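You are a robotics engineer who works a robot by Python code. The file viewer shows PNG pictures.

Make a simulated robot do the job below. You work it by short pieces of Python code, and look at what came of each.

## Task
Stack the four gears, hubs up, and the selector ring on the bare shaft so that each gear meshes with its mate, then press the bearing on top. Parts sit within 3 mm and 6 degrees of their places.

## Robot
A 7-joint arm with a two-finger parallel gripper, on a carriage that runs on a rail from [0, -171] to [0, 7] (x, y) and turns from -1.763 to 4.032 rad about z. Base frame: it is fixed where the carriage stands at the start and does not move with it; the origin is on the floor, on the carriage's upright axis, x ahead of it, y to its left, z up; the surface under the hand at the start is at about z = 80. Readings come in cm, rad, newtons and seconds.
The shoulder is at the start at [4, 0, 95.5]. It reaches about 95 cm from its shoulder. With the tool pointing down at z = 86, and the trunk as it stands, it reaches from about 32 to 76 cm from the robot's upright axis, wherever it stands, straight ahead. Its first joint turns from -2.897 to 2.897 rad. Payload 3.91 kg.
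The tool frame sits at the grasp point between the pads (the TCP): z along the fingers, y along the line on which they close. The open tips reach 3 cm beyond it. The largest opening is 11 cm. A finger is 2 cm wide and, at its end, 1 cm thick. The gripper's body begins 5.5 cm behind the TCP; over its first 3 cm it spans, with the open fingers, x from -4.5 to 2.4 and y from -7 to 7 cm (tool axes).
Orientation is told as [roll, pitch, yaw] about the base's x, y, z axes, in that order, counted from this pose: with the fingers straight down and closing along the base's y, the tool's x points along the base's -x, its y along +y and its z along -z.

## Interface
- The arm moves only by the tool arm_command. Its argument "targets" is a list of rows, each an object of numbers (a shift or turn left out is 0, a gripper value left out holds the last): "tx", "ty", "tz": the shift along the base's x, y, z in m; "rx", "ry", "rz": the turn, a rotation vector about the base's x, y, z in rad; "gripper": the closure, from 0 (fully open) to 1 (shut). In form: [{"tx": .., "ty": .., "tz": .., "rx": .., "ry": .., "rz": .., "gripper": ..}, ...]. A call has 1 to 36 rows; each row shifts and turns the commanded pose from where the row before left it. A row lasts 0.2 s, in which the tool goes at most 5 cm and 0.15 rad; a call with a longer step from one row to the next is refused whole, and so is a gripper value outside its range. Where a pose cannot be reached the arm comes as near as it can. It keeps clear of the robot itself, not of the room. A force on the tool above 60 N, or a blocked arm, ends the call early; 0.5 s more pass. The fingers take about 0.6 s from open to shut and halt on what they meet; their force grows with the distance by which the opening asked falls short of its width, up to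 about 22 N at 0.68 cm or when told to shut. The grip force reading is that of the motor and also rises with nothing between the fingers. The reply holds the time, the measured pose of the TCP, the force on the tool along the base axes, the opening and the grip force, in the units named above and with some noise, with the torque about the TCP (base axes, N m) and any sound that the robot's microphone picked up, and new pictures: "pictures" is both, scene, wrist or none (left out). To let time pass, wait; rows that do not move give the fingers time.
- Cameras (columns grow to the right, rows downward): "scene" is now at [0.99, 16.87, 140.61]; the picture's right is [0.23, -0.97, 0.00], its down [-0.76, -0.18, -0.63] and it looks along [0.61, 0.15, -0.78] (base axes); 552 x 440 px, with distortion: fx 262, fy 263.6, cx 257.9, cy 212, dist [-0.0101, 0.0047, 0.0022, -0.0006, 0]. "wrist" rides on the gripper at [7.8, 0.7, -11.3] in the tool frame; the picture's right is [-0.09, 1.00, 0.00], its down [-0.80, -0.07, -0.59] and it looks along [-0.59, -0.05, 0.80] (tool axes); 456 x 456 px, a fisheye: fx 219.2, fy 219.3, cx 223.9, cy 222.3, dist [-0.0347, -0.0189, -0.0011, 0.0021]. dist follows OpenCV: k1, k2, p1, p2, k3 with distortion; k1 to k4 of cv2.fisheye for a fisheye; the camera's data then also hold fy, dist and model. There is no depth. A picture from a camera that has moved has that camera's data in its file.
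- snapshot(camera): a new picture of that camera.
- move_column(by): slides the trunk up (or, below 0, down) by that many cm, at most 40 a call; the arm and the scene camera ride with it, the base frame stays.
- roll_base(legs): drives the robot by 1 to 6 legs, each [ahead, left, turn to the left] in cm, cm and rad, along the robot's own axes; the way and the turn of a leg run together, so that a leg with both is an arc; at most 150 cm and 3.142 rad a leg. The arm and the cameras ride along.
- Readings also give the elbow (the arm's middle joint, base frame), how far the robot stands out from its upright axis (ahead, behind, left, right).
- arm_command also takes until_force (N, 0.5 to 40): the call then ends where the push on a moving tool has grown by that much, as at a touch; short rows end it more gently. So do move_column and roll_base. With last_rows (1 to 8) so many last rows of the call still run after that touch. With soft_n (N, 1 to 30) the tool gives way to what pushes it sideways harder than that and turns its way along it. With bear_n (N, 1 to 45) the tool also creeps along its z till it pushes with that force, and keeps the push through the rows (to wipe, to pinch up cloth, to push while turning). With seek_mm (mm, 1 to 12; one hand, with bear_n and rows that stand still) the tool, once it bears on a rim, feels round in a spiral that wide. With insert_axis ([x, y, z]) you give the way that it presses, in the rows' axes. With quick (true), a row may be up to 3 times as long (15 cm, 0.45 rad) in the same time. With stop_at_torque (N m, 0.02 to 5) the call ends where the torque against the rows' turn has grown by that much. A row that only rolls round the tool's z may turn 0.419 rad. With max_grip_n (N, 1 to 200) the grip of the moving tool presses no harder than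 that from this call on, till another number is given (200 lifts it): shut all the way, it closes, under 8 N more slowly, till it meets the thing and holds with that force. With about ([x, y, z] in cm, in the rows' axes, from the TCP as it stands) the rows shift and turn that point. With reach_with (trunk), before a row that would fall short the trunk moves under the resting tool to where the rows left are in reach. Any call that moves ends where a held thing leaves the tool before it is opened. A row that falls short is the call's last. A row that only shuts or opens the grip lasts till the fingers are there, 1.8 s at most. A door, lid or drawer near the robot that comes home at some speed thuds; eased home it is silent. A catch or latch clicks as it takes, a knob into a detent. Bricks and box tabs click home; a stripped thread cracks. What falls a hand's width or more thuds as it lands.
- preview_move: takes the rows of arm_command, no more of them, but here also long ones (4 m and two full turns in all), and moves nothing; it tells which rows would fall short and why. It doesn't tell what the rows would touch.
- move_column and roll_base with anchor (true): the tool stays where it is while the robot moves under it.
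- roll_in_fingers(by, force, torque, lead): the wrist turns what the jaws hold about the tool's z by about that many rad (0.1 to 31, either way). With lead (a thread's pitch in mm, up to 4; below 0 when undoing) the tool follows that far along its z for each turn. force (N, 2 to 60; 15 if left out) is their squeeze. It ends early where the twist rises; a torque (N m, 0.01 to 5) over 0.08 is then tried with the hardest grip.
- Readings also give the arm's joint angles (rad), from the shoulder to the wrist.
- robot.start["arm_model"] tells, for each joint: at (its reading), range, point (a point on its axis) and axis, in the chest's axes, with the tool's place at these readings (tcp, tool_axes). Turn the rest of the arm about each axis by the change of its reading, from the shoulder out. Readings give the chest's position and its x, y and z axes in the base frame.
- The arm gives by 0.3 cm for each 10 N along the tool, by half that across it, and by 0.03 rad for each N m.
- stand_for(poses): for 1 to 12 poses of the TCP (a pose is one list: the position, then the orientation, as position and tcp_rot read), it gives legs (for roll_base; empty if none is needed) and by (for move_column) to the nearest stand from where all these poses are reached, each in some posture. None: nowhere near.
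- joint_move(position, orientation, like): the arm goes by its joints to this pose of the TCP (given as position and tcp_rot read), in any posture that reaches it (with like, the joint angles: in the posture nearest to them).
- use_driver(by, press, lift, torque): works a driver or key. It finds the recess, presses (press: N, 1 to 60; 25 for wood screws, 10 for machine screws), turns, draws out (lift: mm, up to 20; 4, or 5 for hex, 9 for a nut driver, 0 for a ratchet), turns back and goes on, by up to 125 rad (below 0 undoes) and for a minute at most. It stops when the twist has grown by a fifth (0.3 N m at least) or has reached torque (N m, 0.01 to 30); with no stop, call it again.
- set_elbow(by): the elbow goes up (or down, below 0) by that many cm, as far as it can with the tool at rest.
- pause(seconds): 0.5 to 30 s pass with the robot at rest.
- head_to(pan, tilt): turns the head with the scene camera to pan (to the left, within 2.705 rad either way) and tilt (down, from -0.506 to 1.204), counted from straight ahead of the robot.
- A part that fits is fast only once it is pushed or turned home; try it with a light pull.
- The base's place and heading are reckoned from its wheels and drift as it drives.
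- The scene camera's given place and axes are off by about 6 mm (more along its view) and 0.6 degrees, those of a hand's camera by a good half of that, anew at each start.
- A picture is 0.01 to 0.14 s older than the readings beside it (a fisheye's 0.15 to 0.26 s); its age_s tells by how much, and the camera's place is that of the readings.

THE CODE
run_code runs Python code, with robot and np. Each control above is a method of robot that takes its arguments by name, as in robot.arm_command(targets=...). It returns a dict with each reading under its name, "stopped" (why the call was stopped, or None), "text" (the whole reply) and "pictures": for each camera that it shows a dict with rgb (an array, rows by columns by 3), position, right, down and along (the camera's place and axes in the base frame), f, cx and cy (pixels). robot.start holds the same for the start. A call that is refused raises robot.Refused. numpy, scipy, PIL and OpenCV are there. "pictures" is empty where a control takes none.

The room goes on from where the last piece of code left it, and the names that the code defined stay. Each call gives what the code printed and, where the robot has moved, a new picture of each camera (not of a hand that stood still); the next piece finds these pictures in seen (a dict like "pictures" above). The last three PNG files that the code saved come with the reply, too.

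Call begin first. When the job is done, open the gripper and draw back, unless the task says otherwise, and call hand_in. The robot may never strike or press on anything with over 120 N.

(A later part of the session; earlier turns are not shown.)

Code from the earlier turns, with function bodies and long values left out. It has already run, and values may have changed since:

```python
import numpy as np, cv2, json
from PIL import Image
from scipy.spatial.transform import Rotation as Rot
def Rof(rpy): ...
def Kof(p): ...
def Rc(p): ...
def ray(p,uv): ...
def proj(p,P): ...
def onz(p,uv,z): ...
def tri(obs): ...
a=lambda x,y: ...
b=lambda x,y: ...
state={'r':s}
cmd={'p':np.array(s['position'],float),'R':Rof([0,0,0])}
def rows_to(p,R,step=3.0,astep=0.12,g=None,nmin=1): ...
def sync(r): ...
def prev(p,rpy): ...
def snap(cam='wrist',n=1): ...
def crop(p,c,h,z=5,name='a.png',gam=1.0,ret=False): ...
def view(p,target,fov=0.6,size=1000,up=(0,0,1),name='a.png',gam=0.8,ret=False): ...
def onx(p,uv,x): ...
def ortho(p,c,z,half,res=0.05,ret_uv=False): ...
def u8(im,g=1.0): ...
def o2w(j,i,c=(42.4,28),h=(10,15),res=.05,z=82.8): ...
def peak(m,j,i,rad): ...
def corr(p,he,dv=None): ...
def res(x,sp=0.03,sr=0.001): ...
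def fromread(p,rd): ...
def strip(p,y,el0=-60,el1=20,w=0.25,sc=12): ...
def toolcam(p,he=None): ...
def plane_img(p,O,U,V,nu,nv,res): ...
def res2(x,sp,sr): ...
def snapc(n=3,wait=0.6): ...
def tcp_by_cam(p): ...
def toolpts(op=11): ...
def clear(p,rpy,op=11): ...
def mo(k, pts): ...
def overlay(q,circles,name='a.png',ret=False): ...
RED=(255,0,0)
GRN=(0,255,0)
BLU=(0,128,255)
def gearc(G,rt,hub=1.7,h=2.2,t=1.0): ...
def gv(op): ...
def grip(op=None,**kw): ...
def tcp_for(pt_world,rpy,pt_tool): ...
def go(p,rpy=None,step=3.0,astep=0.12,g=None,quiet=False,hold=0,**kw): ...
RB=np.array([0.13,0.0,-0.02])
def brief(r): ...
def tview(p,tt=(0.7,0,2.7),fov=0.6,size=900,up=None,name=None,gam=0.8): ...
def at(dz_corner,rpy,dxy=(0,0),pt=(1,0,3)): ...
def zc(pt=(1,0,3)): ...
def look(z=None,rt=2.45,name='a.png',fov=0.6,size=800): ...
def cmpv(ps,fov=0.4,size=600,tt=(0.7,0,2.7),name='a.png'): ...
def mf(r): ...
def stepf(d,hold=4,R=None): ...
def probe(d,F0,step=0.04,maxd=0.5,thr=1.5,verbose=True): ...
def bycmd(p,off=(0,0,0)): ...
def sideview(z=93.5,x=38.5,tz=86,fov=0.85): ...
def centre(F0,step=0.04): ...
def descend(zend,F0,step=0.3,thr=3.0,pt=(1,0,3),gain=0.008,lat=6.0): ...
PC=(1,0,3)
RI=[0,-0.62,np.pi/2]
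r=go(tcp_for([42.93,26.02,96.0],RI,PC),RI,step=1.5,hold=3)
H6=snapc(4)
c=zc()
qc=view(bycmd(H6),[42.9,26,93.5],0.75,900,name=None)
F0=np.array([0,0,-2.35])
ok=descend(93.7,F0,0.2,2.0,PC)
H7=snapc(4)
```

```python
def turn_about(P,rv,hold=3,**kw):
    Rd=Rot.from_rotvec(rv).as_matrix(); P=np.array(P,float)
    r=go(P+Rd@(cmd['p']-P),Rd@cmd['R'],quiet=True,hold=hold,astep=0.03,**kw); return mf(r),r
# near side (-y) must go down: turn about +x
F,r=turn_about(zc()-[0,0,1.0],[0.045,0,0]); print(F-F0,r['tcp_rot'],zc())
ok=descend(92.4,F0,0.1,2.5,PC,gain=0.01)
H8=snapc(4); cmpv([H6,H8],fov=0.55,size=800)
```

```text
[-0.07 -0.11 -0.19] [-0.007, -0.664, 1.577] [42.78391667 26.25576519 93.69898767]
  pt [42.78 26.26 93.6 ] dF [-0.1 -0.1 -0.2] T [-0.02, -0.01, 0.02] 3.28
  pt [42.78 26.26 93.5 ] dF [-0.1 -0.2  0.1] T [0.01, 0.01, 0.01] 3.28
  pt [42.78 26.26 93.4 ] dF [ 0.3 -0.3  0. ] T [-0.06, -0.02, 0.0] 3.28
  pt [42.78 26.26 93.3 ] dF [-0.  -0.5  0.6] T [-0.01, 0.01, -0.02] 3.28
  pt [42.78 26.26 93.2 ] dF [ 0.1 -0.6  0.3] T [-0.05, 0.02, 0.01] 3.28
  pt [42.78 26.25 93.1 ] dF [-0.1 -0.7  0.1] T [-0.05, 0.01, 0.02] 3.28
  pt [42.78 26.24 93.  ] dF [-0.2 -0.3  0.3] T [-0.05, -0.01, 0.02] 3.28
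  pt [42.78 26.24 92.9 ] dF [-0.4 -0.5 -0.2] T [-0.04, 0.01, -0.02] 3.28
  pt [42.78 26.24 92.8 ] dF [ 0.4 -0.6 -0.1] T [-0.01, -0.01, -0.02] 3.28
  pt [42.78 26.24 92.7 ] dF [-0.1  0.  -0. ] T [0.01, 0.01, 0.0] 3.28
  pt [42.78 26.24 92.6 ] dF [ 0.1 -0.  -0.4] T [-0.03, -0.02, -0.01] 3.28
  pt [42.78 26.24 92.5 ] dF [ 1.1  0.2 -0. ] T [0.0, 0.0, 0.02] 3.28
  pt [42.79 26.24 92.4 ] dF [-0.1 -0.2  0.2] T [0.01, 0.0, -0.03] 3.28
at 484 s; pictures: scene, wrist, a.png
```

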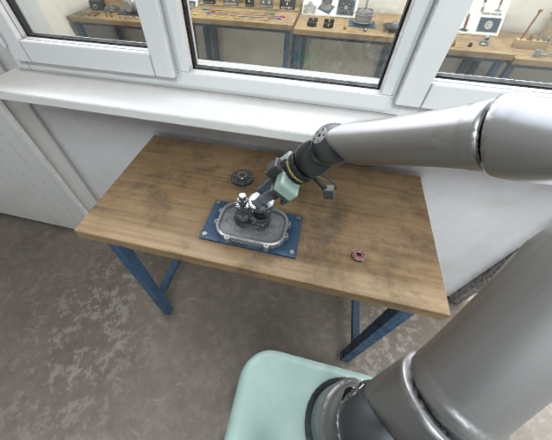

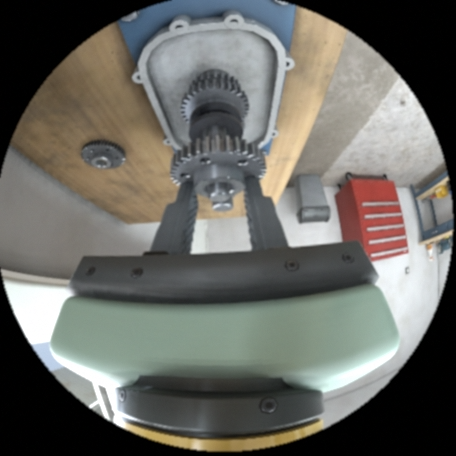

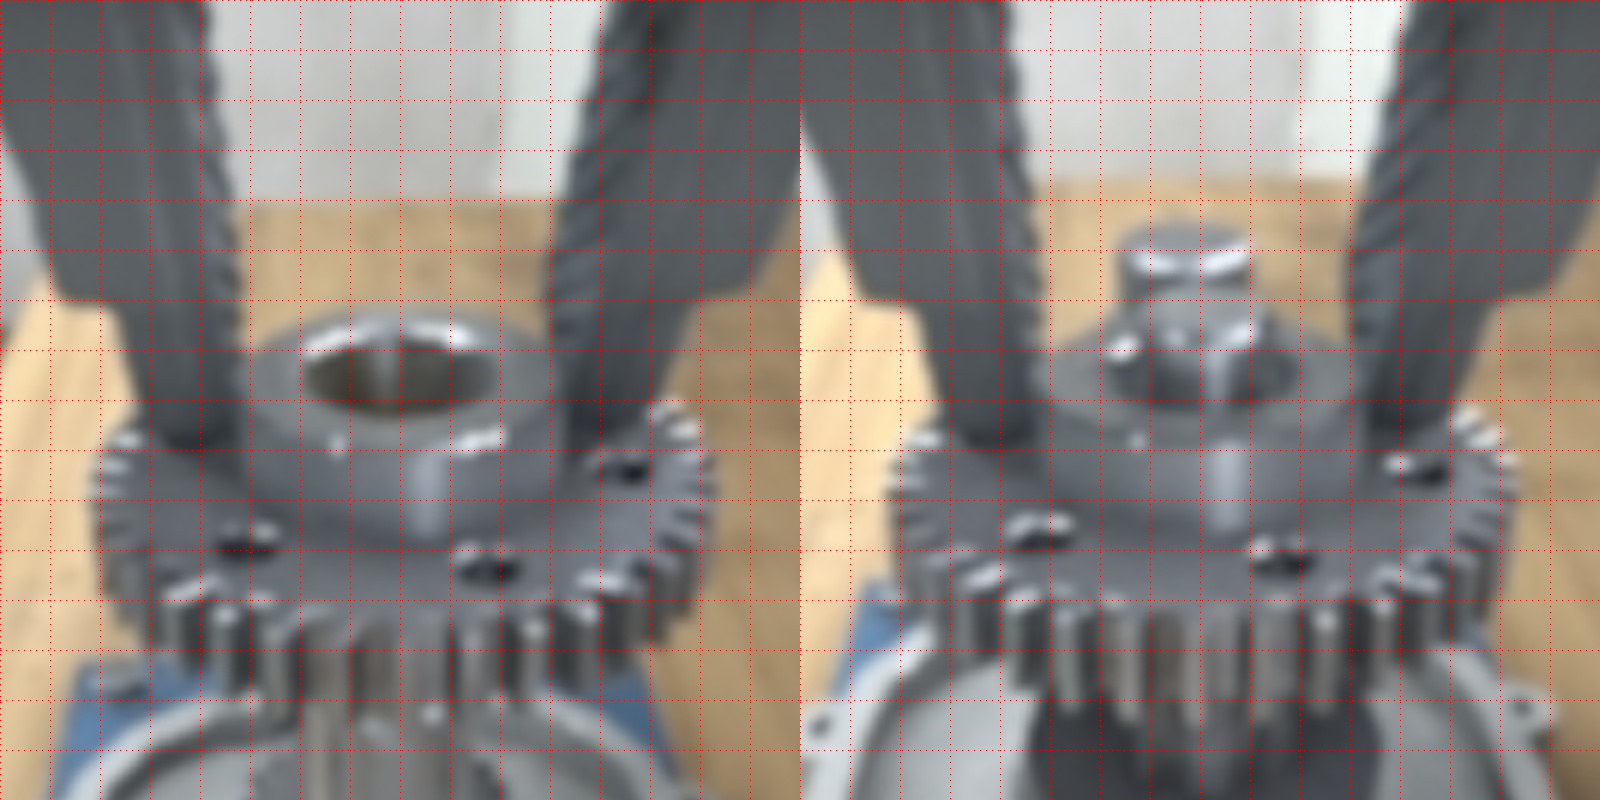

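```python
ok=descend(90.9,F0,0.25,2.5,PC,gain=0.01)
if ok: ok=descend(89.1,F0,0.08,3.0,PC,gain=0.01)
H9=snapc(4); q_=view(bycmd(H9),[42.9,26,89],0.7,900)
```

```text
pt [42.79 26.24 92.15] dF [ 0.2  0.1 -0.5] T [-0.01, -0.02, 0.01] 3.28
  pt [42.79 26.24 91.9 ] dF [-0.4  0.8 -0.3] T [0.03, 0.05, -0.02] 3.28
  pt [42.79 26.24 91.65] dF [ 0.1 -0.2  0. ] T [-0.01, -0.04, 0.01] 3.28
  pt [42.79 26.24 91.4 ] dF [-0.1  0.   0.4] T [-0.02, 0.02, 0.04] 3.28
  pt [42.79 26.24 91.15] dF [-0.1  0.1 -0.1] T [-0.04, -0.05, -0.02] 3.28
  pt [42.79 26.24 90.9 ] dF [-0.2  0.   0.2] T [-0.05, -0.02, 0.0] 3.28
  pt [42.79 26.24 90.82] dF [-0.6 -0.4  0.2] T [-0.02, -0.01, 0.0] 3.28
  pt [42.79 26.24 90.74] dF [ 0.  -0.6 -0. ] T [-0.02, -0.03, 0.04] 3.28
  pt [42.79 26.24 90.66] dF [-0.2 -0.6  0.2] T [-0.03, 0.0, 0.02] 3.25
  pt [42.79 26.24 90.58] dF [ 1.  -0.   0.1] T [-0.01, -0.02, 0.0] 3.25
  pt [42.8  26.24 90.5 ] dF [ 0.3 -0.1  0. ] T [-0.03, -0.01, 0.01] 3.25
  pt [42.8  26.24 90.42] dF [-0.1  0.6 -0.1] T [0.01, 0.02, 0.0] 3.25
  pt [42.8  26.24 90.34] dF [-0.  -0.3 -0.1] T [-0.04, 0.01, -0.01] 3.25
  pt [42.8  26.24 90.26] dF [ 0.2  0.1 -0. ] T [0.0, -0.03, 0.04] 3.25
  pt [42.8  26.24 90.18] dF [ 0.  -0.1  0.1] T [-0.04, 0.04, -0.04] 3.25
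  pt [42.8  26.24 90.1 ] dF [-0.1  0.1 -0.1] T [-0.01, 0.0, -0.03] 3.25
  pt [42.8  26.24 90.02] dF [ 0.3 -0.2  0. ] T [-0.02, -0.02, 0.0] 3.25
  pt [42.8  26.24 89.94] dF [-0.1  0.7  0.2] T [0.01, 0.0, -0.01] 3.25
  pt [42.8  26.25 89.86] dF [ 0.  -0.1  0.1] T [-0.01, -0.02, 0.0] 3.25
  pt [42.8  26.25 89.78] dF [ 0.2 -0.2  0. ] T [-0.02, -0.01, -0.04] 3.25
  pt [42.8  26.25 89.7 ] dF [ 0.1 -0.1  0. ] T [0.01, 0.02, 0.01] 3.25
  pt [42.8  26.25 89.62] dF [-0. -0.  2.] T [0.01, 0.02, -0.02] 3.25
  pt [42.8  26.25 89.54] dF [-0.3 -0.1  5. ] T [0.08, 0.06, 0.02] 3.25
at 505 s; pictures: scene, wrist, a.png
```

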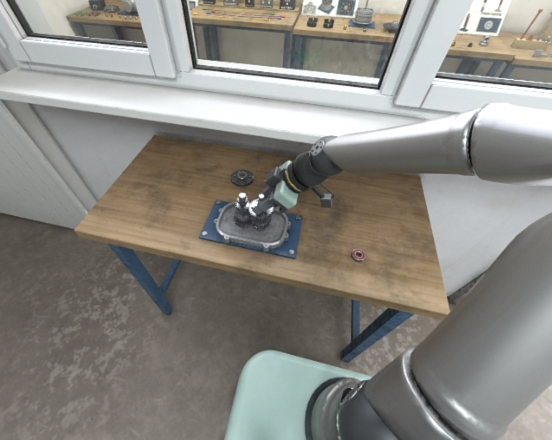

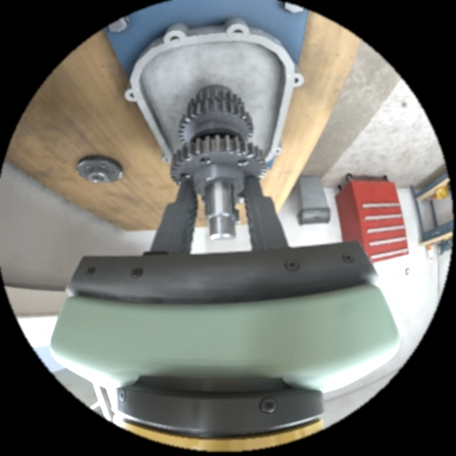

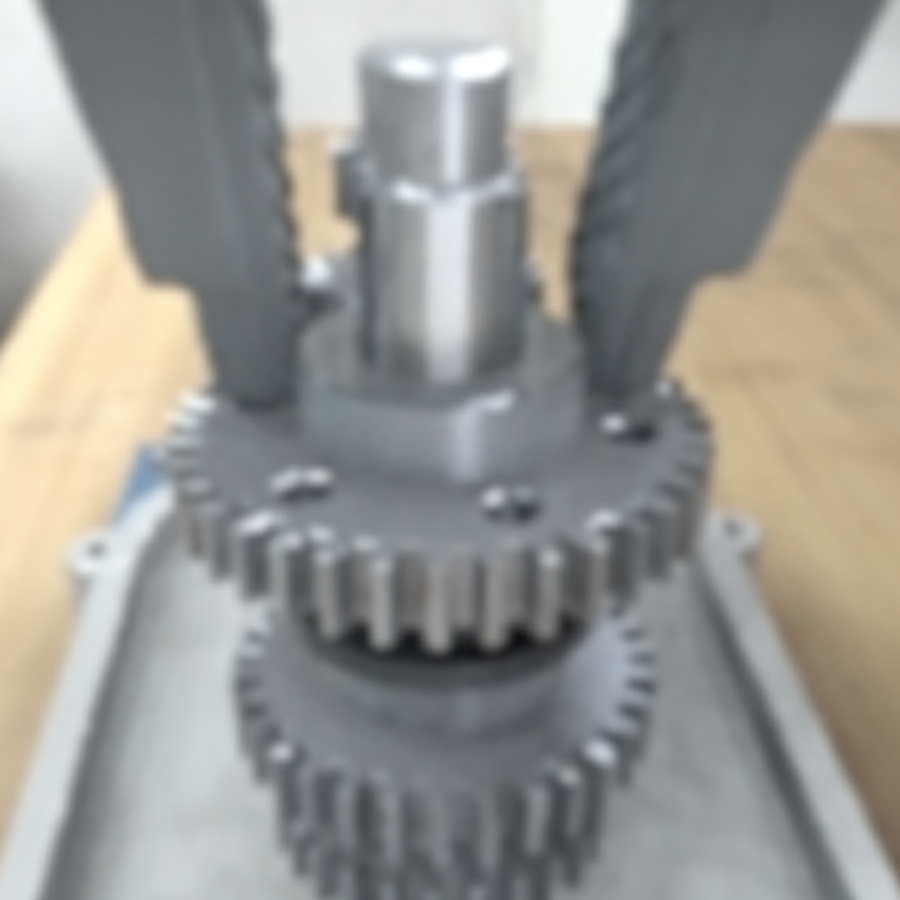

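```python
F,r=stepf([0,0,0.04]); print(F-F0)
grip(4.6)
r=go(cmd['p']+[0,-0.8,1.0],step=0.5,until_force=5)
r=go(cmd['p']+[0,-3,4],step=1.5,until_force=8)
r=go([42,20,101],step=2.5)
r=go([40,24,101],[0,-0.75,0.8],g=0); print(r['elbow'],r['joint angles'])
D3,q_=sideview(93,38,88.5,0.8); print(state['r']['elbow'],state['r']['joint angles'])
```

```text
[-0.39  0.08  4.98]
t 507.6 pos [42.94, 25.22, 92.67] rot [-0.004, -0.666, 1.573] F [-0.12, -0.27, -0.73]m T [0.01, -0.01, -0.01] open 4.65 gf 0.0 | cmd [42.8  25.19 92.56]
t 508.5 pos [42.88, 24.33, 93.47] rot [-0.003, -0.666, 1.572] F [0.4, 0.8, 0.4] T [0.0, 0.01, 0.01] open 4.65 gf 0.0 | cmd [42.8  24.39 93.56]
t 510.9 pos [42.99, 21.45, 97.43] rot [-0.003, -0.666, 1.574] F [-0.3, 0.7, 0.0] T [-0.04, -0.01, -0.01] open 4.65 gf 0.0 | cmd [42.8  21.39 97.56]
t 511.7 pos [42.23, 20.09, 100.8] rot [-0.003, -0.666, 1.574] F [0.1, 0.0, 0.3] T [0.0, -0.01, 0.01] open 4.65 gf 0.2 | cmd [ 42.  20. 101.]
t 513.5 pos [40.1, 24.03, 100.9] rot [-0.002, -0.749, 0.798] F [0.7, 0.7, 1.3] T [0.02, 0.0, 0.03] open 10.98 gf 0.0 | cmd [ 40.  24. 101.]
[4.58, -4.46, 133.23] [1.918, 0.185, 2.478, 2.332, 0.295, 0.241, -0.532]
[4.29, 9.73, 132.5] [1.311, -0.195, 2.204, 2.34, -1.25, 0.49, 2.026]
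at 520 s; pictures: scene, wrist, a.png
```

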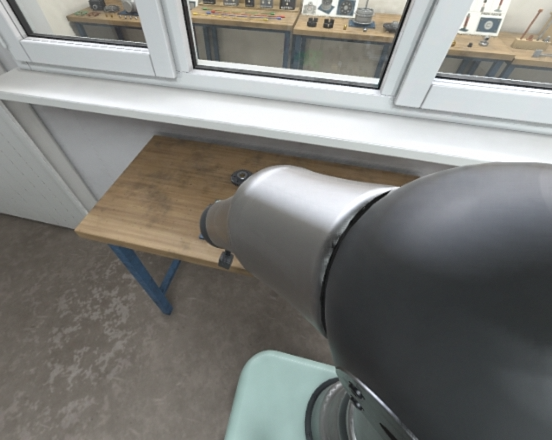

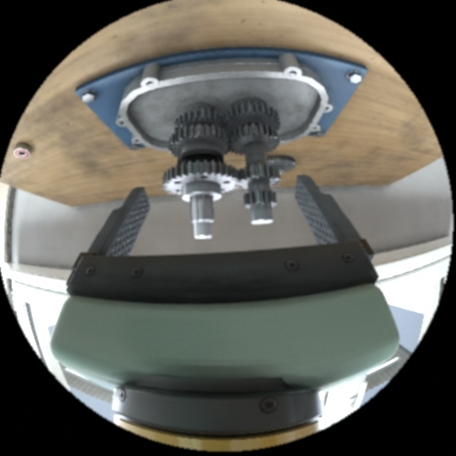

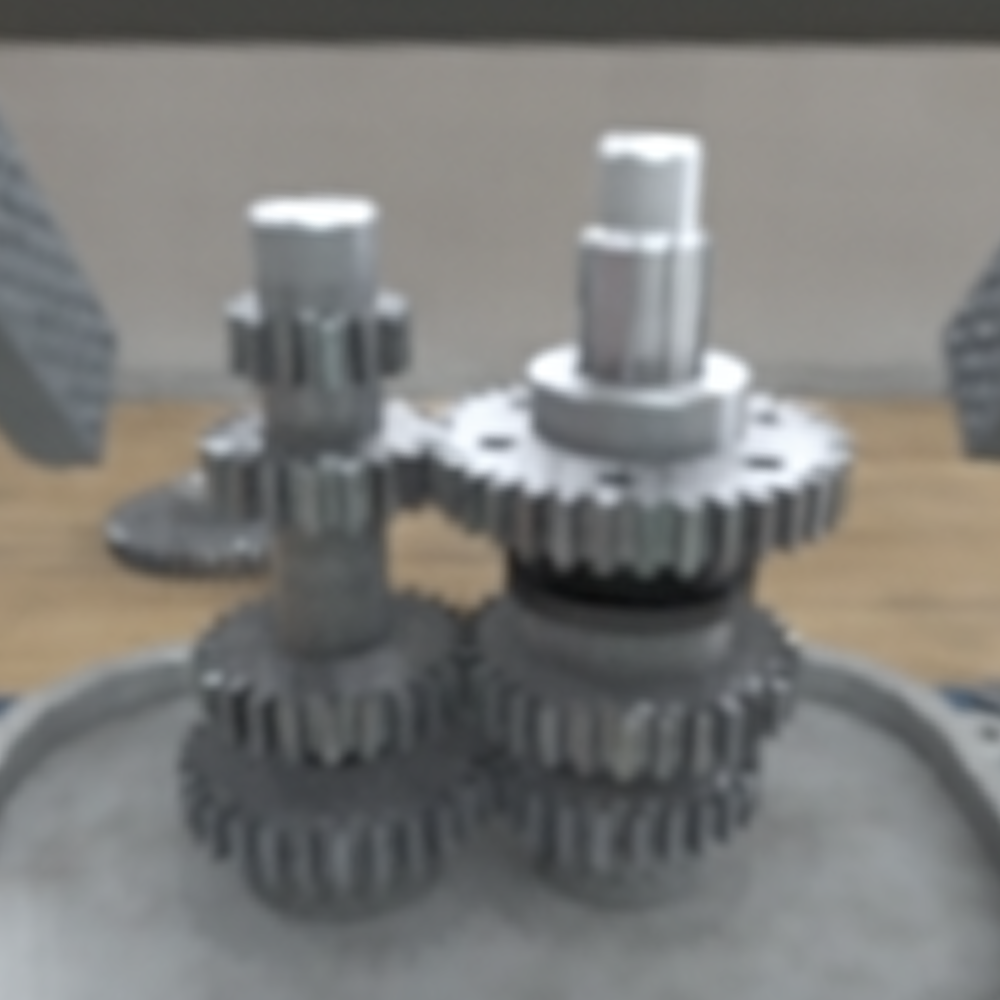

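```python
r=go([38,27.8,103],[0,-0.8,0],step=2,quiet=True)
r=go([37,28,116],[0,-0.4,0]); print(r['elbow'],r['joint angles'])
try:
    r=robot.joint_move(position=[37,30,116],orientation=[0,-0.4,0],like=[-0.75,0.05,0,1.6,-0.35,1.2,0.85])
    cmd['p']=np.array([37,30,116.])-RB; cmd['R']=Rof([0,-0.4,0]); brief(r); print(r['elbow'],r['joint angles'])
except robot.Refused as e: print('refused',e)
p=snapc(); print(tcp_by_cam(p)[0],p['rd']['position'])
```

```text
t 522.6 pos [37.27, 28.05, 115.96] rot [-0.002, -0.396, 0.002] F [0.2, -0.5, -0.1] T [0.0, 0.03, 0.01] open 10.98 gf 0.0 | cmd [ 37.  28. 116.]
[9.55, -2.6, 133.32] [0.986, 0.173, 1.986, 1.702, -0.506, 1.312, 1.068]
t 526.6 pos [37.09, 29.87, 116.02] rot [-0.003, -0.396, 0.002] F [-0.3, -0.1, 0.7] T [-0.01, -0.01, 0.01] open 10.98 gf 0.1 | cmd [ 36.87  30.   116.02]
[5.63, 2.36, 133.88] [-0.595, -0.021, 0.274, 1.66, -0.312, 1.257, 0.927]
[ 36.90685537  30.05205117 116.06694216] [37.08, 29.9, 116.02]
at 527 s; pictures: scene, wrist
```

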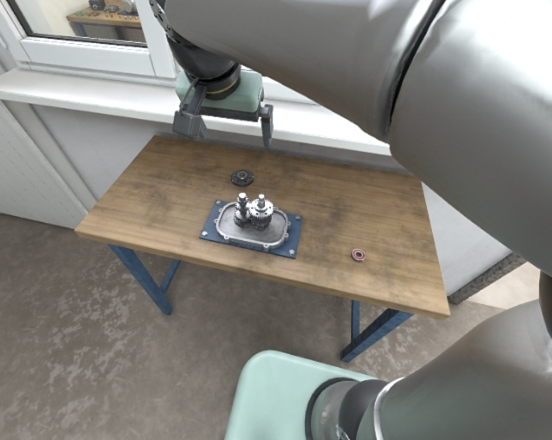

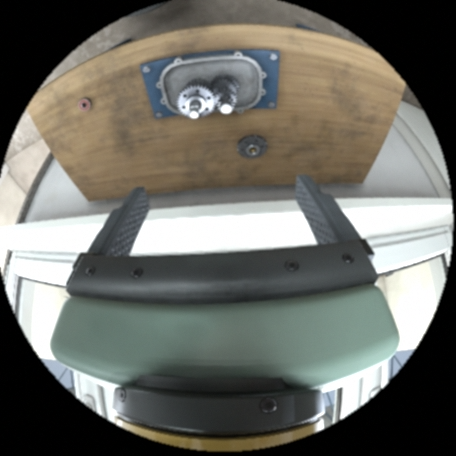

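```python
cmd['p']=np.array([37,30,116.])
rp=[0,-0.76,-0.25]
T=tcp_for([61.7,36.8,81.0],rp,PC); print(T)
for P in ([45,45,100],[50,44,90],[54,44,87],T+[-3,0.8,2.5],T+[0,0,1.5],T): clear(P,rp,4.4)
prev([45,45,100],rp)
r=go([45,45,100],rp,g=gv(4.4)); print(r['elbow'],r['joint angles'])
r=go([50,45,90],rp,step=2); r=go([54,46,87],rp,step=2); print(r['elbow'],r['joint angles']); J1=snapc()
r=go(T+[-3,0.8,2.5],rp,step=1.5,until_force=5); print(r['elbow'],r['joint angles']); J2=snapc()
G4=np.array([61.7,36.8,81.9])
qs=[view(bycmd(p),G4-[0,0,0.7],0.55,800,name=None) for p in (J1,J2)]
Image.fromarray(np.hstack([overlay(q_,gearc(G4,3.75,h=1.85,t=0.95),ret=True) for q_ in qs])).save('a.png')
```

```text
[60.39978898 37.13199838 83.86342948]
{'body': {}, 'wrist': {}, 'cam': {}, 'fing': {}}
{'body': {}, 'wrist': {}, 'cam': {}, 'fing': {'box': 4.9}}
{'body': {}, 'wrist': {}, 'cam': {}, 'fing': {'table': 4.1, 'box': 4.8}}
{'body': {'sill': 4.2, 'lay': 3.3}, 'wrist': {'sill': 4.8, 'lay': 4.9}, 'cam': {'box': 3.4}, 'fing': {'table': 3.5}}
{'body': {'sill': 3.9}, 'wrist': {'sill': 2.9}, 'cam': {'table': 4.8, 'box': 2.2}, 'fing': {'table': 2.5}}
{'body': {'box': 4.9}, 'wrist': {'sill': 3.9}, 'cam': {'table': 3.3, 'box': 0.8}, 'fing': {'table': 1.0}}
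every row is in reach
t 529.3 pos [44.86, 45.05, 100.03] rot [0.002, -0.762, -0.253] F [-0.2, 0.2, -0.4] T [-0.01, -0.01, 0.0] open 4.38 gf 0.0 | cmd [ 45.  45. 100.]
[16.97, 17.42, 126.94] [-0.892, 0.511, 0.239, 1.518, -0.972, 1.148, 1.782]
t 530.9 pos [50.14, 45.13, 90.0] rot [0.002, -0.762, -0.251] F [-0.7, -0.6, 0.4] T [-0.02, 0.0, 0.0] open 4.38 gf 0.0 | cmd [50. 45. 90.]
t 532.0 pos [54.07, 46.03, 87.07] rot [0.002, -0.762, -0.251] F [0.8, -0.7, 0.2] T [0.04, -0.01, 0.02] open 4.38 gf 0.0 | cmd [54. 46. 87.]
[23.6, 22.66, 119.43] [-0.841, 0.801, 0.152, 1.384, -1.072, 0.955, 1.841]
t 536.5 pos [57.25, 37.95, 86.25] rot [0.004, -0.762, -0.251] F [-0.4, 0.7, 0.6] T [0.01, -0.01, -0.04] open 4.38 gf 0.1 | cmd [57.4  37.93 86.36]
[24.34, 18.91, 121.8] [-0.724, 0.716, 0.119, 1.573, -1.154, 0.803, 1.878]
at 537 s; pictures: scene, wrist, a.png
```

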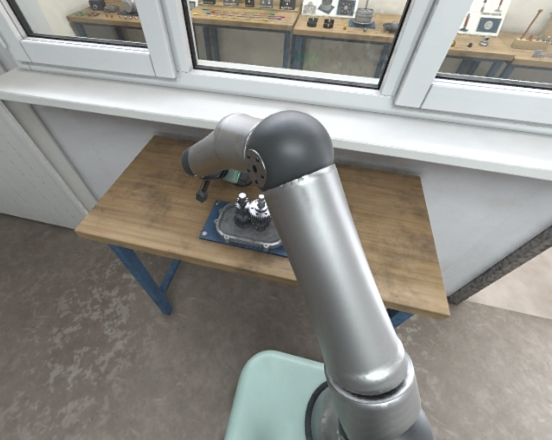

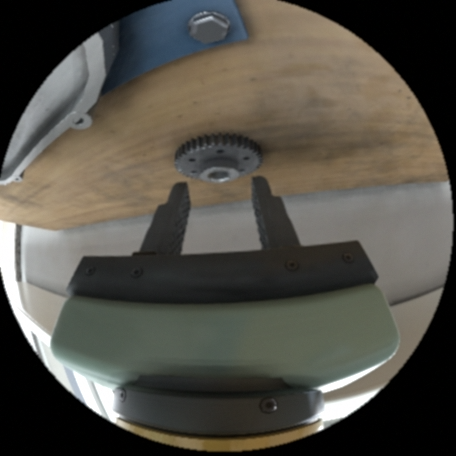

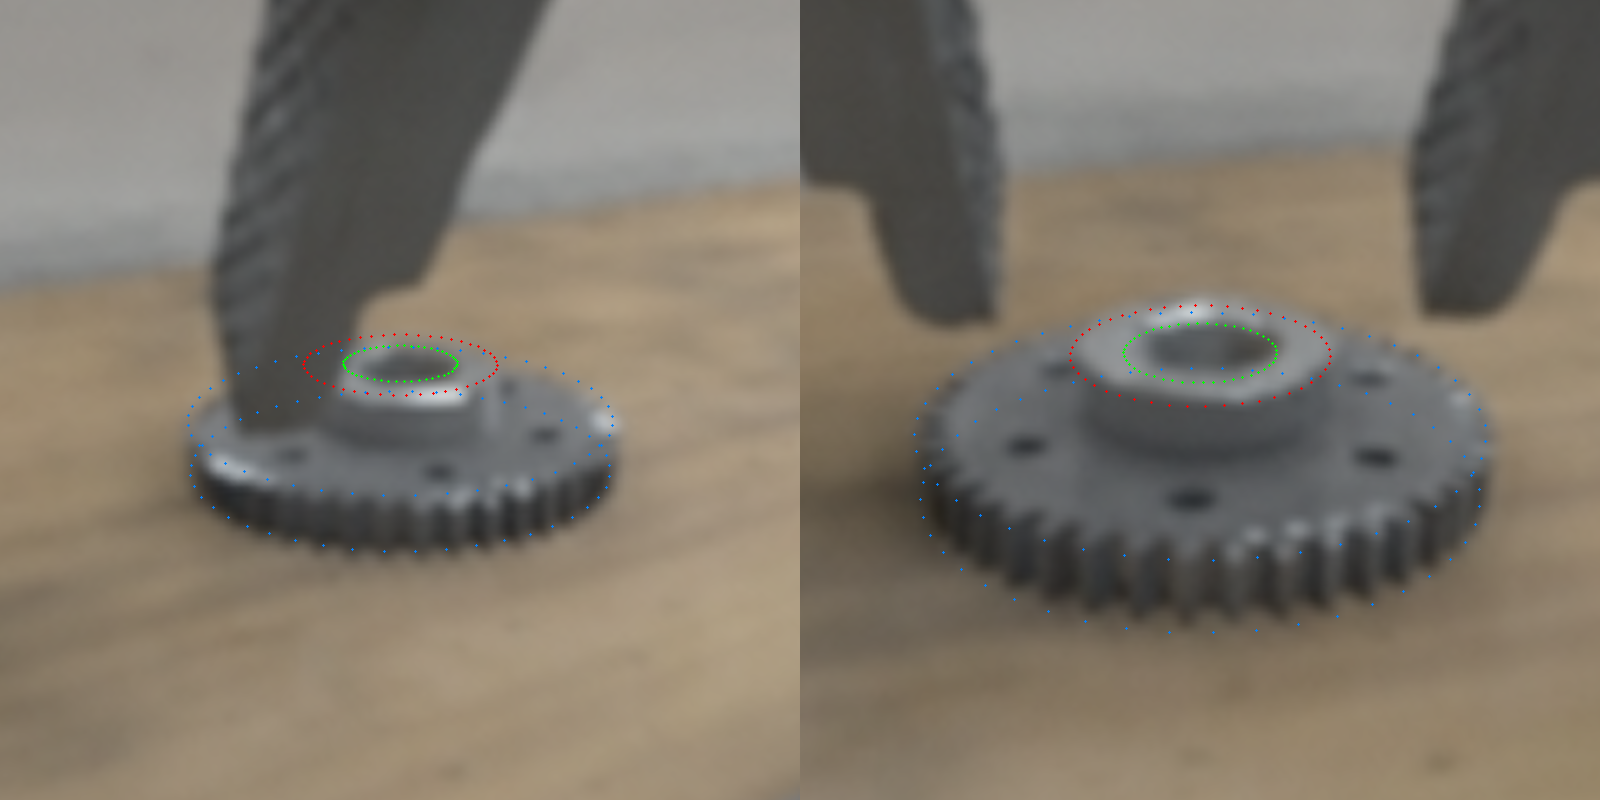

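```python
G4=np.array([61.7,36.73,81.9])
T=tcp_for([G4[0],G4[1],81.0],rp,PC)
r=go(T+[0,0,1.4],rp,step=1.0,until_force=4); print(r['elbow'],r['joint angles'])
J3=snapc()
q6=view(bycmd(J3),G4,0.65,900,name=None); overlay(q6,gearc(G4,3.75,hub=1.7,h=1.85,t=0.95))
```

```text
t 538.8 pos [60.49, 37.13, 85.22] rot [0.002, -0.762, -0.253] F [-0.6, -0.3, 0.2] T [-0.01, -0.01, -0.02] open 4.38 gf 0.0 | cmd [60.4  37.06 85.26]
[26.38, 18.73, 120.18] [-0.688, 0.768, 0.106, 1.506, -1.152, 0.773, 1.834]
at 539 s; pictures: scene, wrist, a.png
```

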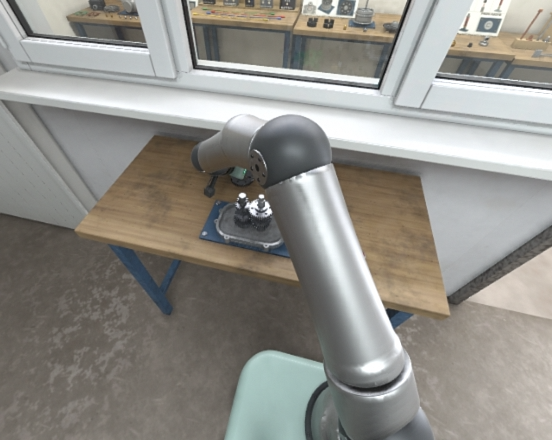

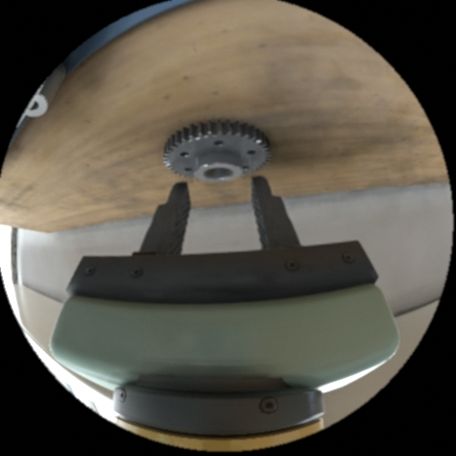

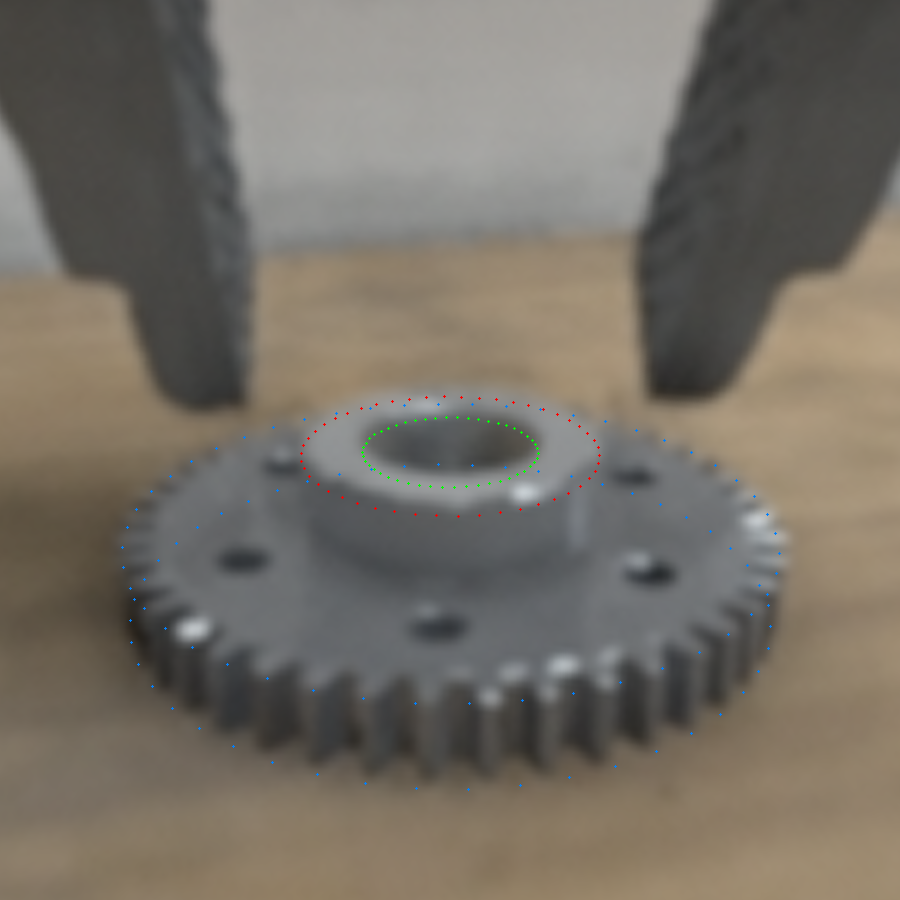

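```python
h=np.array([np.cos(-.25),np.sin(-.25),0]); l=np.array([-h[1],h[0],0])
F0,r=stepf(0.04*h-0.03*l,hold=6); print(F0)
descend(81.3,F0,0.3,2.0,PC); descend(80.7,F0,0.06,1.5,PC)
zt4=zc()[2]
F,r=stepf([0,0,0.1]); print(F)
r=grip(); J4=snapc()
r=go(cmd['p']+[0,0,1.0]-0.5*h,step=0.4,hold=4); J5=snapc()
cmpv([J4,J5],fov=0.6,size=800)
```

```text
[-0.26 -0.22  0.1 ]
  pt [61.73 36.69 82.1 ] dF [0.4 0.1 0.2] T [-0.02, 0.04, 0.0] 4.38
  pt [61.73 36.69 81.8 ] dF [ 0.3  0.4 -0.3] T [0.0, -0.02, 0.0] 4.38
  pt [61.73 36.69 81.5 ] dF [ 0.5  0.  -0.1] T [0.0, -0.03, 0.0] 4.38
  pt [61.73 36.69 81.3 ] dF [0.1 0.5 0. ] T [0.01, 0.01, 0.02] 4.38
  pt [61.73 36.69 81.24] dF [ 0.1 -0.   0. ] T [-0.03, 0.02, -0.02] 4.38
  pt [61.73 36.69 81.18] dF [ 0.2  0.8 -0.2] T [0.03, 0.01, 0.0] 4.38
  pt [61.73 36.7  81.12] dF [ 0.6  0.8 -0.1] T [-0.03, 0.0, 0.02] 4.38
  pt [61.73 36.7  81.06] dF [ 0.3  0.2 -0.3] T [-0.01, -0.02, -0.02] 4.38
  pt [61.73 36.7  81.  ] dF [ 0.4  0.3 -0.3] T [0.02, 0.0, 0.02] 4.38
  pt [61.73 36.7  80.94] dF [0.  0.1 2.1] T [-0.01, 0.01, -0.04] 4.38
[-0.23  0.04 -0.1 ]
t 552.4 pos [60.48, 37.06, 83.9] rot [0.002, -0.762, -0.251] F [-0.15, -0.11, -0.15]m T [-0.1, 0.07, 0.0] open 3.36 gf 21.8 | cmd [60.43 37.04 83.9 ]
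t 554.5 pos [59.81, 37.39, 84.92] rot [0.0, -0.759, -0.252] F [0.22, -0.09, -3.11]m T [0.01, 0.03, 0.04] open 3.36 gf 21.9 | cmd [59.95 37.16 84.9 ]
at 555 s; pictures: scene, wrist, a.png
```

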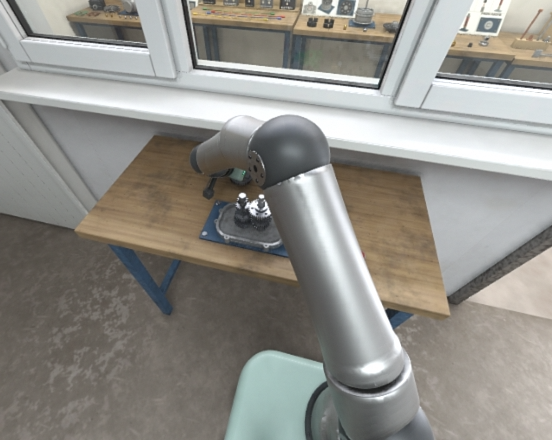

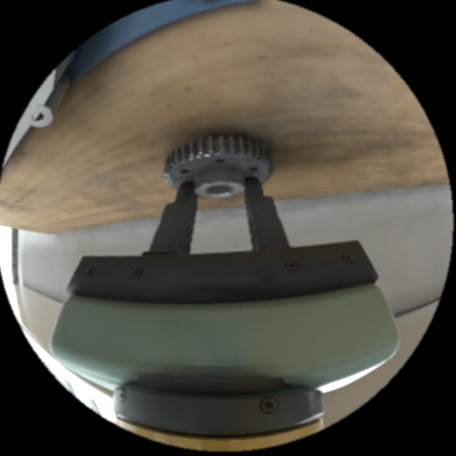

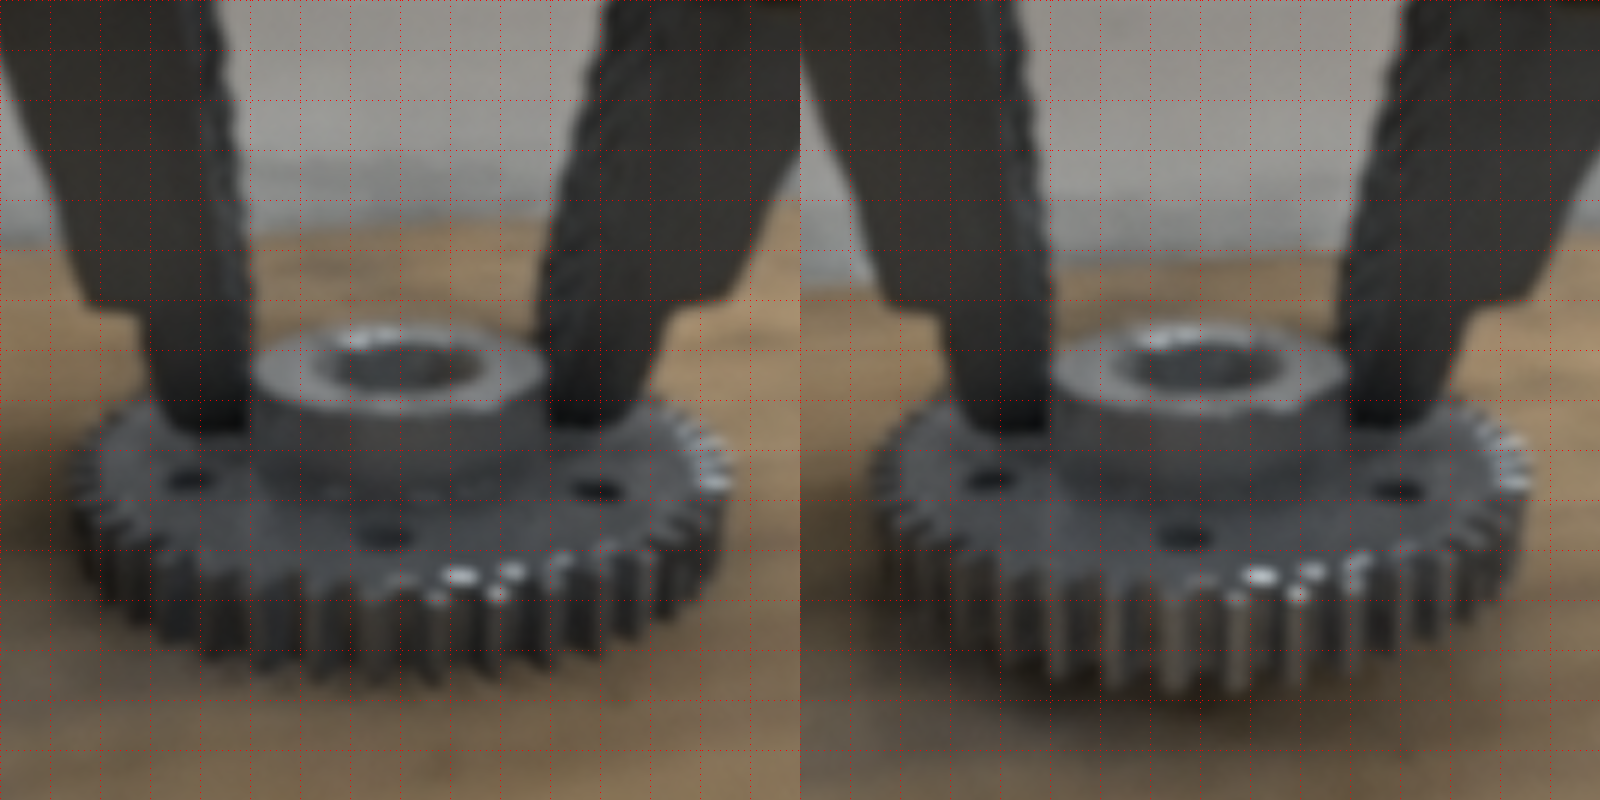

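```python
r=go([57.4,40,86.8],step=1.5); r=go([52,45,89],step=2); r=go([45,45,97],step=2); r=go([43,42,104],step=2)
RI=[0,-0.76,np.pi/2]
r=go([43,25,104],RI,astep=0.09); print(r['elbow'],r['joint angles'])
r=go(tcp_for([42.85,26.1,96.0],RI,PC),RI,step=1.2,hold=3); print(r['elbow'],r['joint angles'])
J6=snapc(4); F0=mf(J6['rd']); print(F0)
c=zc(); qc=view(bycmd(J6),[42.9,26,93.5],0.75,900,name=None)
overlay(qc,[([c[0],c[1],90.45],1.7,GRN),([c[0],c[1],92.4],0.95,GRN),([c[0],c[1],c[2]+0.9],1.7,RED),([c[0],c[1],c[2]-1],3.75,BLU)])
cmpv([J5,J6],fov=0.6,size=700,name='b.png')
```

```text
t 556.2 pos [57.4, 40.05, 86.67] rot [0.0, -0.759, -0.252] F [-1.0, 1.1, -2.8] T [0.03, 0.02, 0.0] open 3.36 gf 22.0 | cmd [57.4 40.  86.8]
t 557.4 pos [52.09, 45.08, 88.92] rot [0.0, -0.759, -0.252] F [0.2, -0.5, -3.4] T [0.0, 0.04, -0.03] open 3.36 gf 22.0 | cmd [52. 45. 89.]
t 559.1 pos [45.07, 45.08, 97.01] rot [0.0, -0.759, -0.252] F [-0.3, 0.4, -3.9] T [0.02, 0.03, 0.02] open 3.36 gf 22.0 | cmd [45. 45. 97.]
t 560.3 pos [42.96, 42.09, 103.83] rot [0.0, -0.759, -0.252] F [-0.1, -0.2, -3.7] T [0.01, 0.06, 0.0] open 3.36 gf 22.1 | cmd [ 43.  42. 104.]
t 565.0 pos [42.84, 25.02, 103.94] rot [-0.006, -0.757, 1.578] F [-0.3, -0.3, -3.6] T [-0.04, 0.0, -0.01] open 3.36 gf 21.8 | cmd [ 43.  25. 104.]
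[10.98, 1.93, 133.27] [-0.248, 0.087, 0.03, 1.993, 0.878, 1.023, -1.765]
t 566.6 pos [42.73, 24.9, 98.86] rot [-0.007, -0.756, 1.576] F [0.22, 0.02, -3.42]m T [-0.05, -0.05, 0.0] open 3.36 gf 22.2 | cmd [42.85 24.76 98.86]
[12.98, 2.48, 132.66] [-0.237, 0.147, 0.037, 2.079, 0.953, 0.934, -1.902]
[ 0.04  0.12 -3.35]
at 567 s; pictures: scene, wrist, a.png, b.png
```

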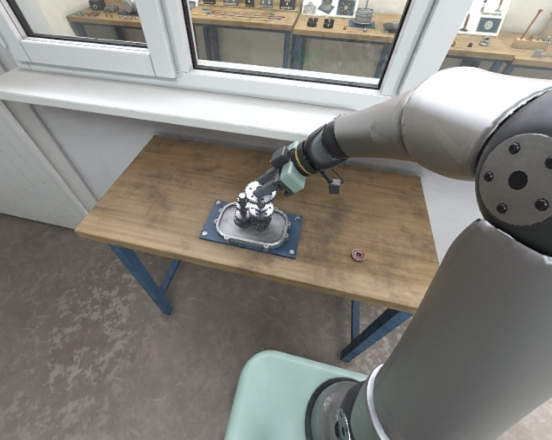

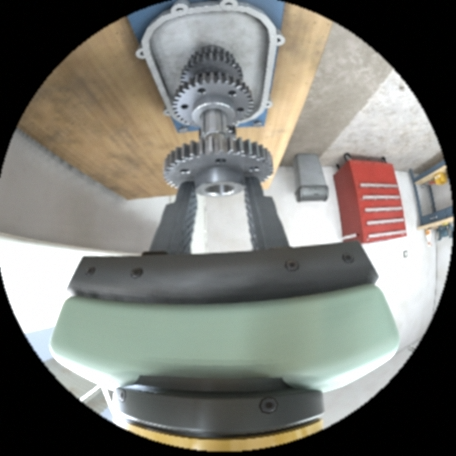

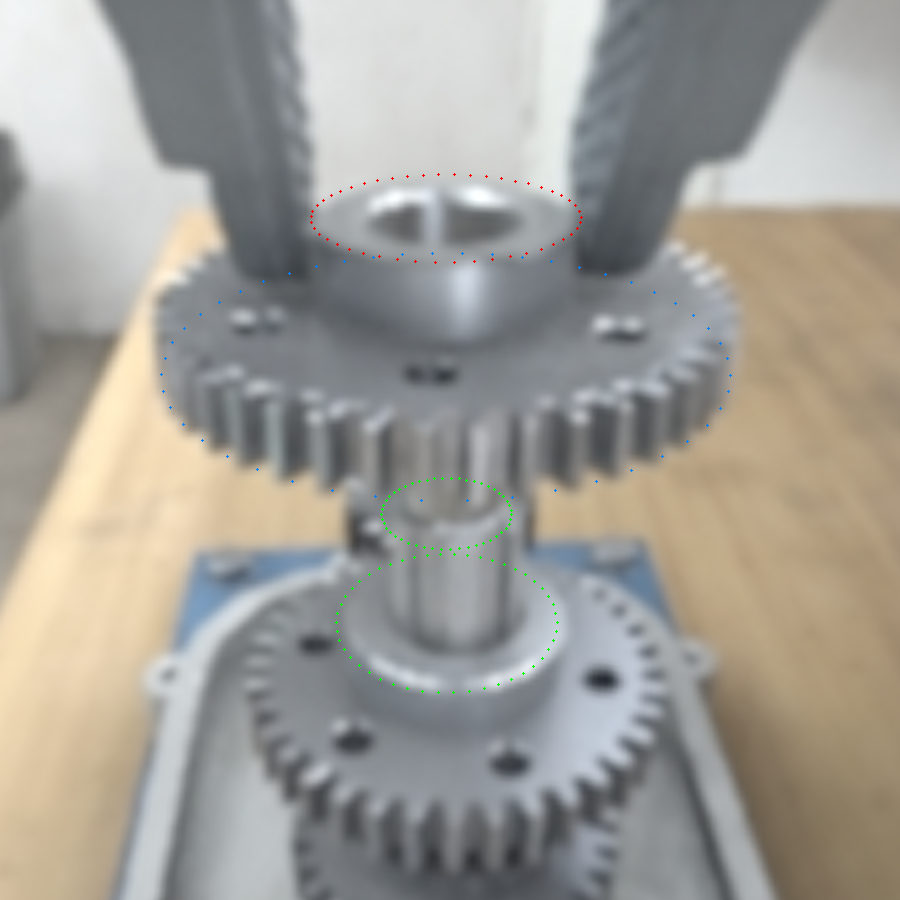

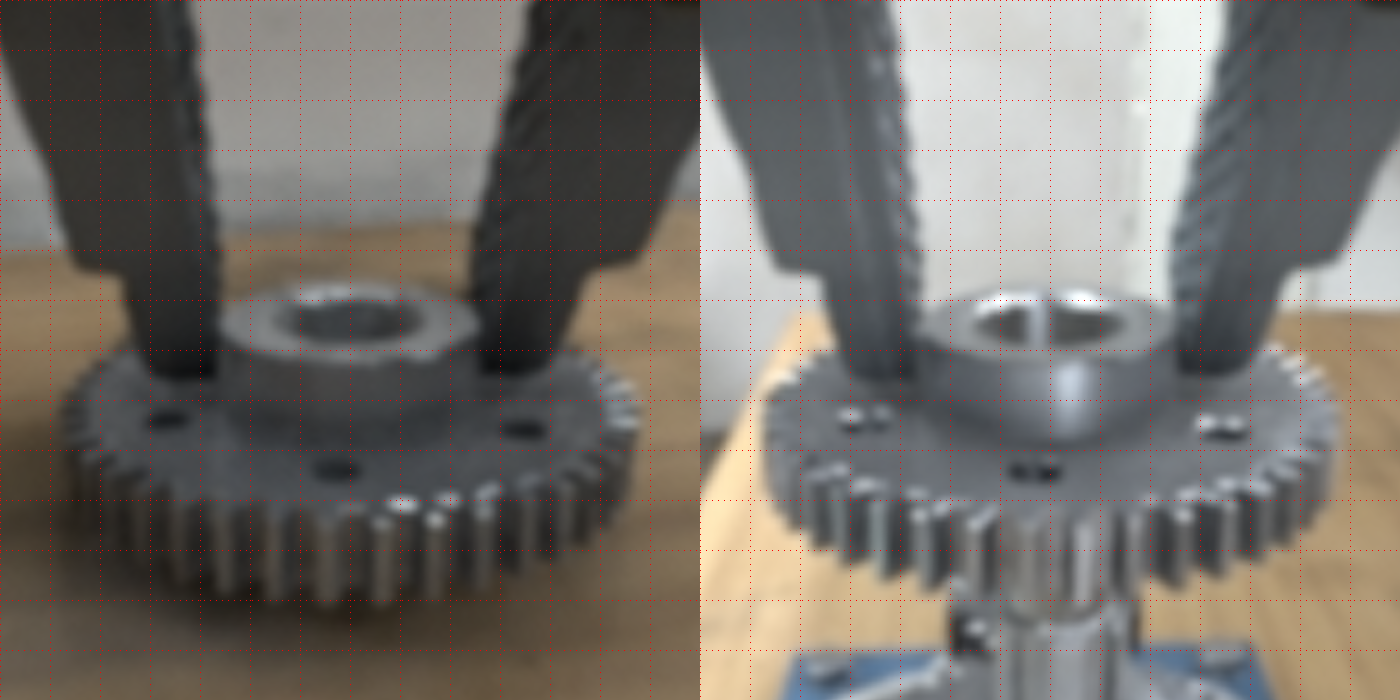

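```python
F0=np.array([0.05,0.03,-3.3])
stepf([0.11,0.0,-0.7])
ok=descend(93.95,F0,0.2,2.0,PC)
if ok:
    yp=probe([0,1,0],F0,0.04,thr=0.8); ym=probe([0,-1,0],F0,0.04,thr=0.8)
    F,r=stepf([0,(yp-ym)/2,0]); print(yp,ym,zc(),F-F0)
J7=snapc(4); cmpv([J6,J7],fov=0.6,size=800)
```

```text
pt [42.96 26.1  95.1 ] dF [ 0.2  0.  -0.3] T [-0.03, 0.02, -0.03] 3.36
  pt [42.96 26.1  94.9 ] dF [-0.   0.   0.2] T [-0.02, 0.02, 0.01] 3.36
  pt [42.96 26.1  94.7 ] dF [0.1 0.1 0.2] T [-0.07, 0.0, 0.02] 3.36
  pt [42.96 26.1  94.5 ] dF [0.3 0.1 0.1] T [-0.05, 0.02, 0.0] 3.36
  pt [42.96 26.1  94.3 ] dF [-0.3 -0.2 -0.1] T [-0.08, 0.01, -0.02] 3.36
  pt [42.96 26.1  94.1 ] dF [-0.2 -0.  -0. ] T [-0.05, 0.0, 0.0] 3.36
  pt [42.96 26.1  93.95] dF [ 0.1 -0.2  0.1] T [-0.09, 0.0, -0.02] 3.36
dir [0. 1. 0.] dist 0.16 [-0.1, -0.2, -0.1, 1.0] F [ 0.21 -0.95 -3.71]
dir [ 0. -1.  0.] dist 0.48 [-0.1, -0.0, 0.2, -0.1, 0.3, 0.2, -0.3, -0.1, 0.2, -0.1, 0.2, 0.2] F [ 0.02  0.26 -3.24]
0.14366666666666325 0.4761666666666564 [42.96    25.93375 93.95   ] [-0.19  0.01  0.1 ]
at 595 s; pictures: scene, wrist, a.png
```

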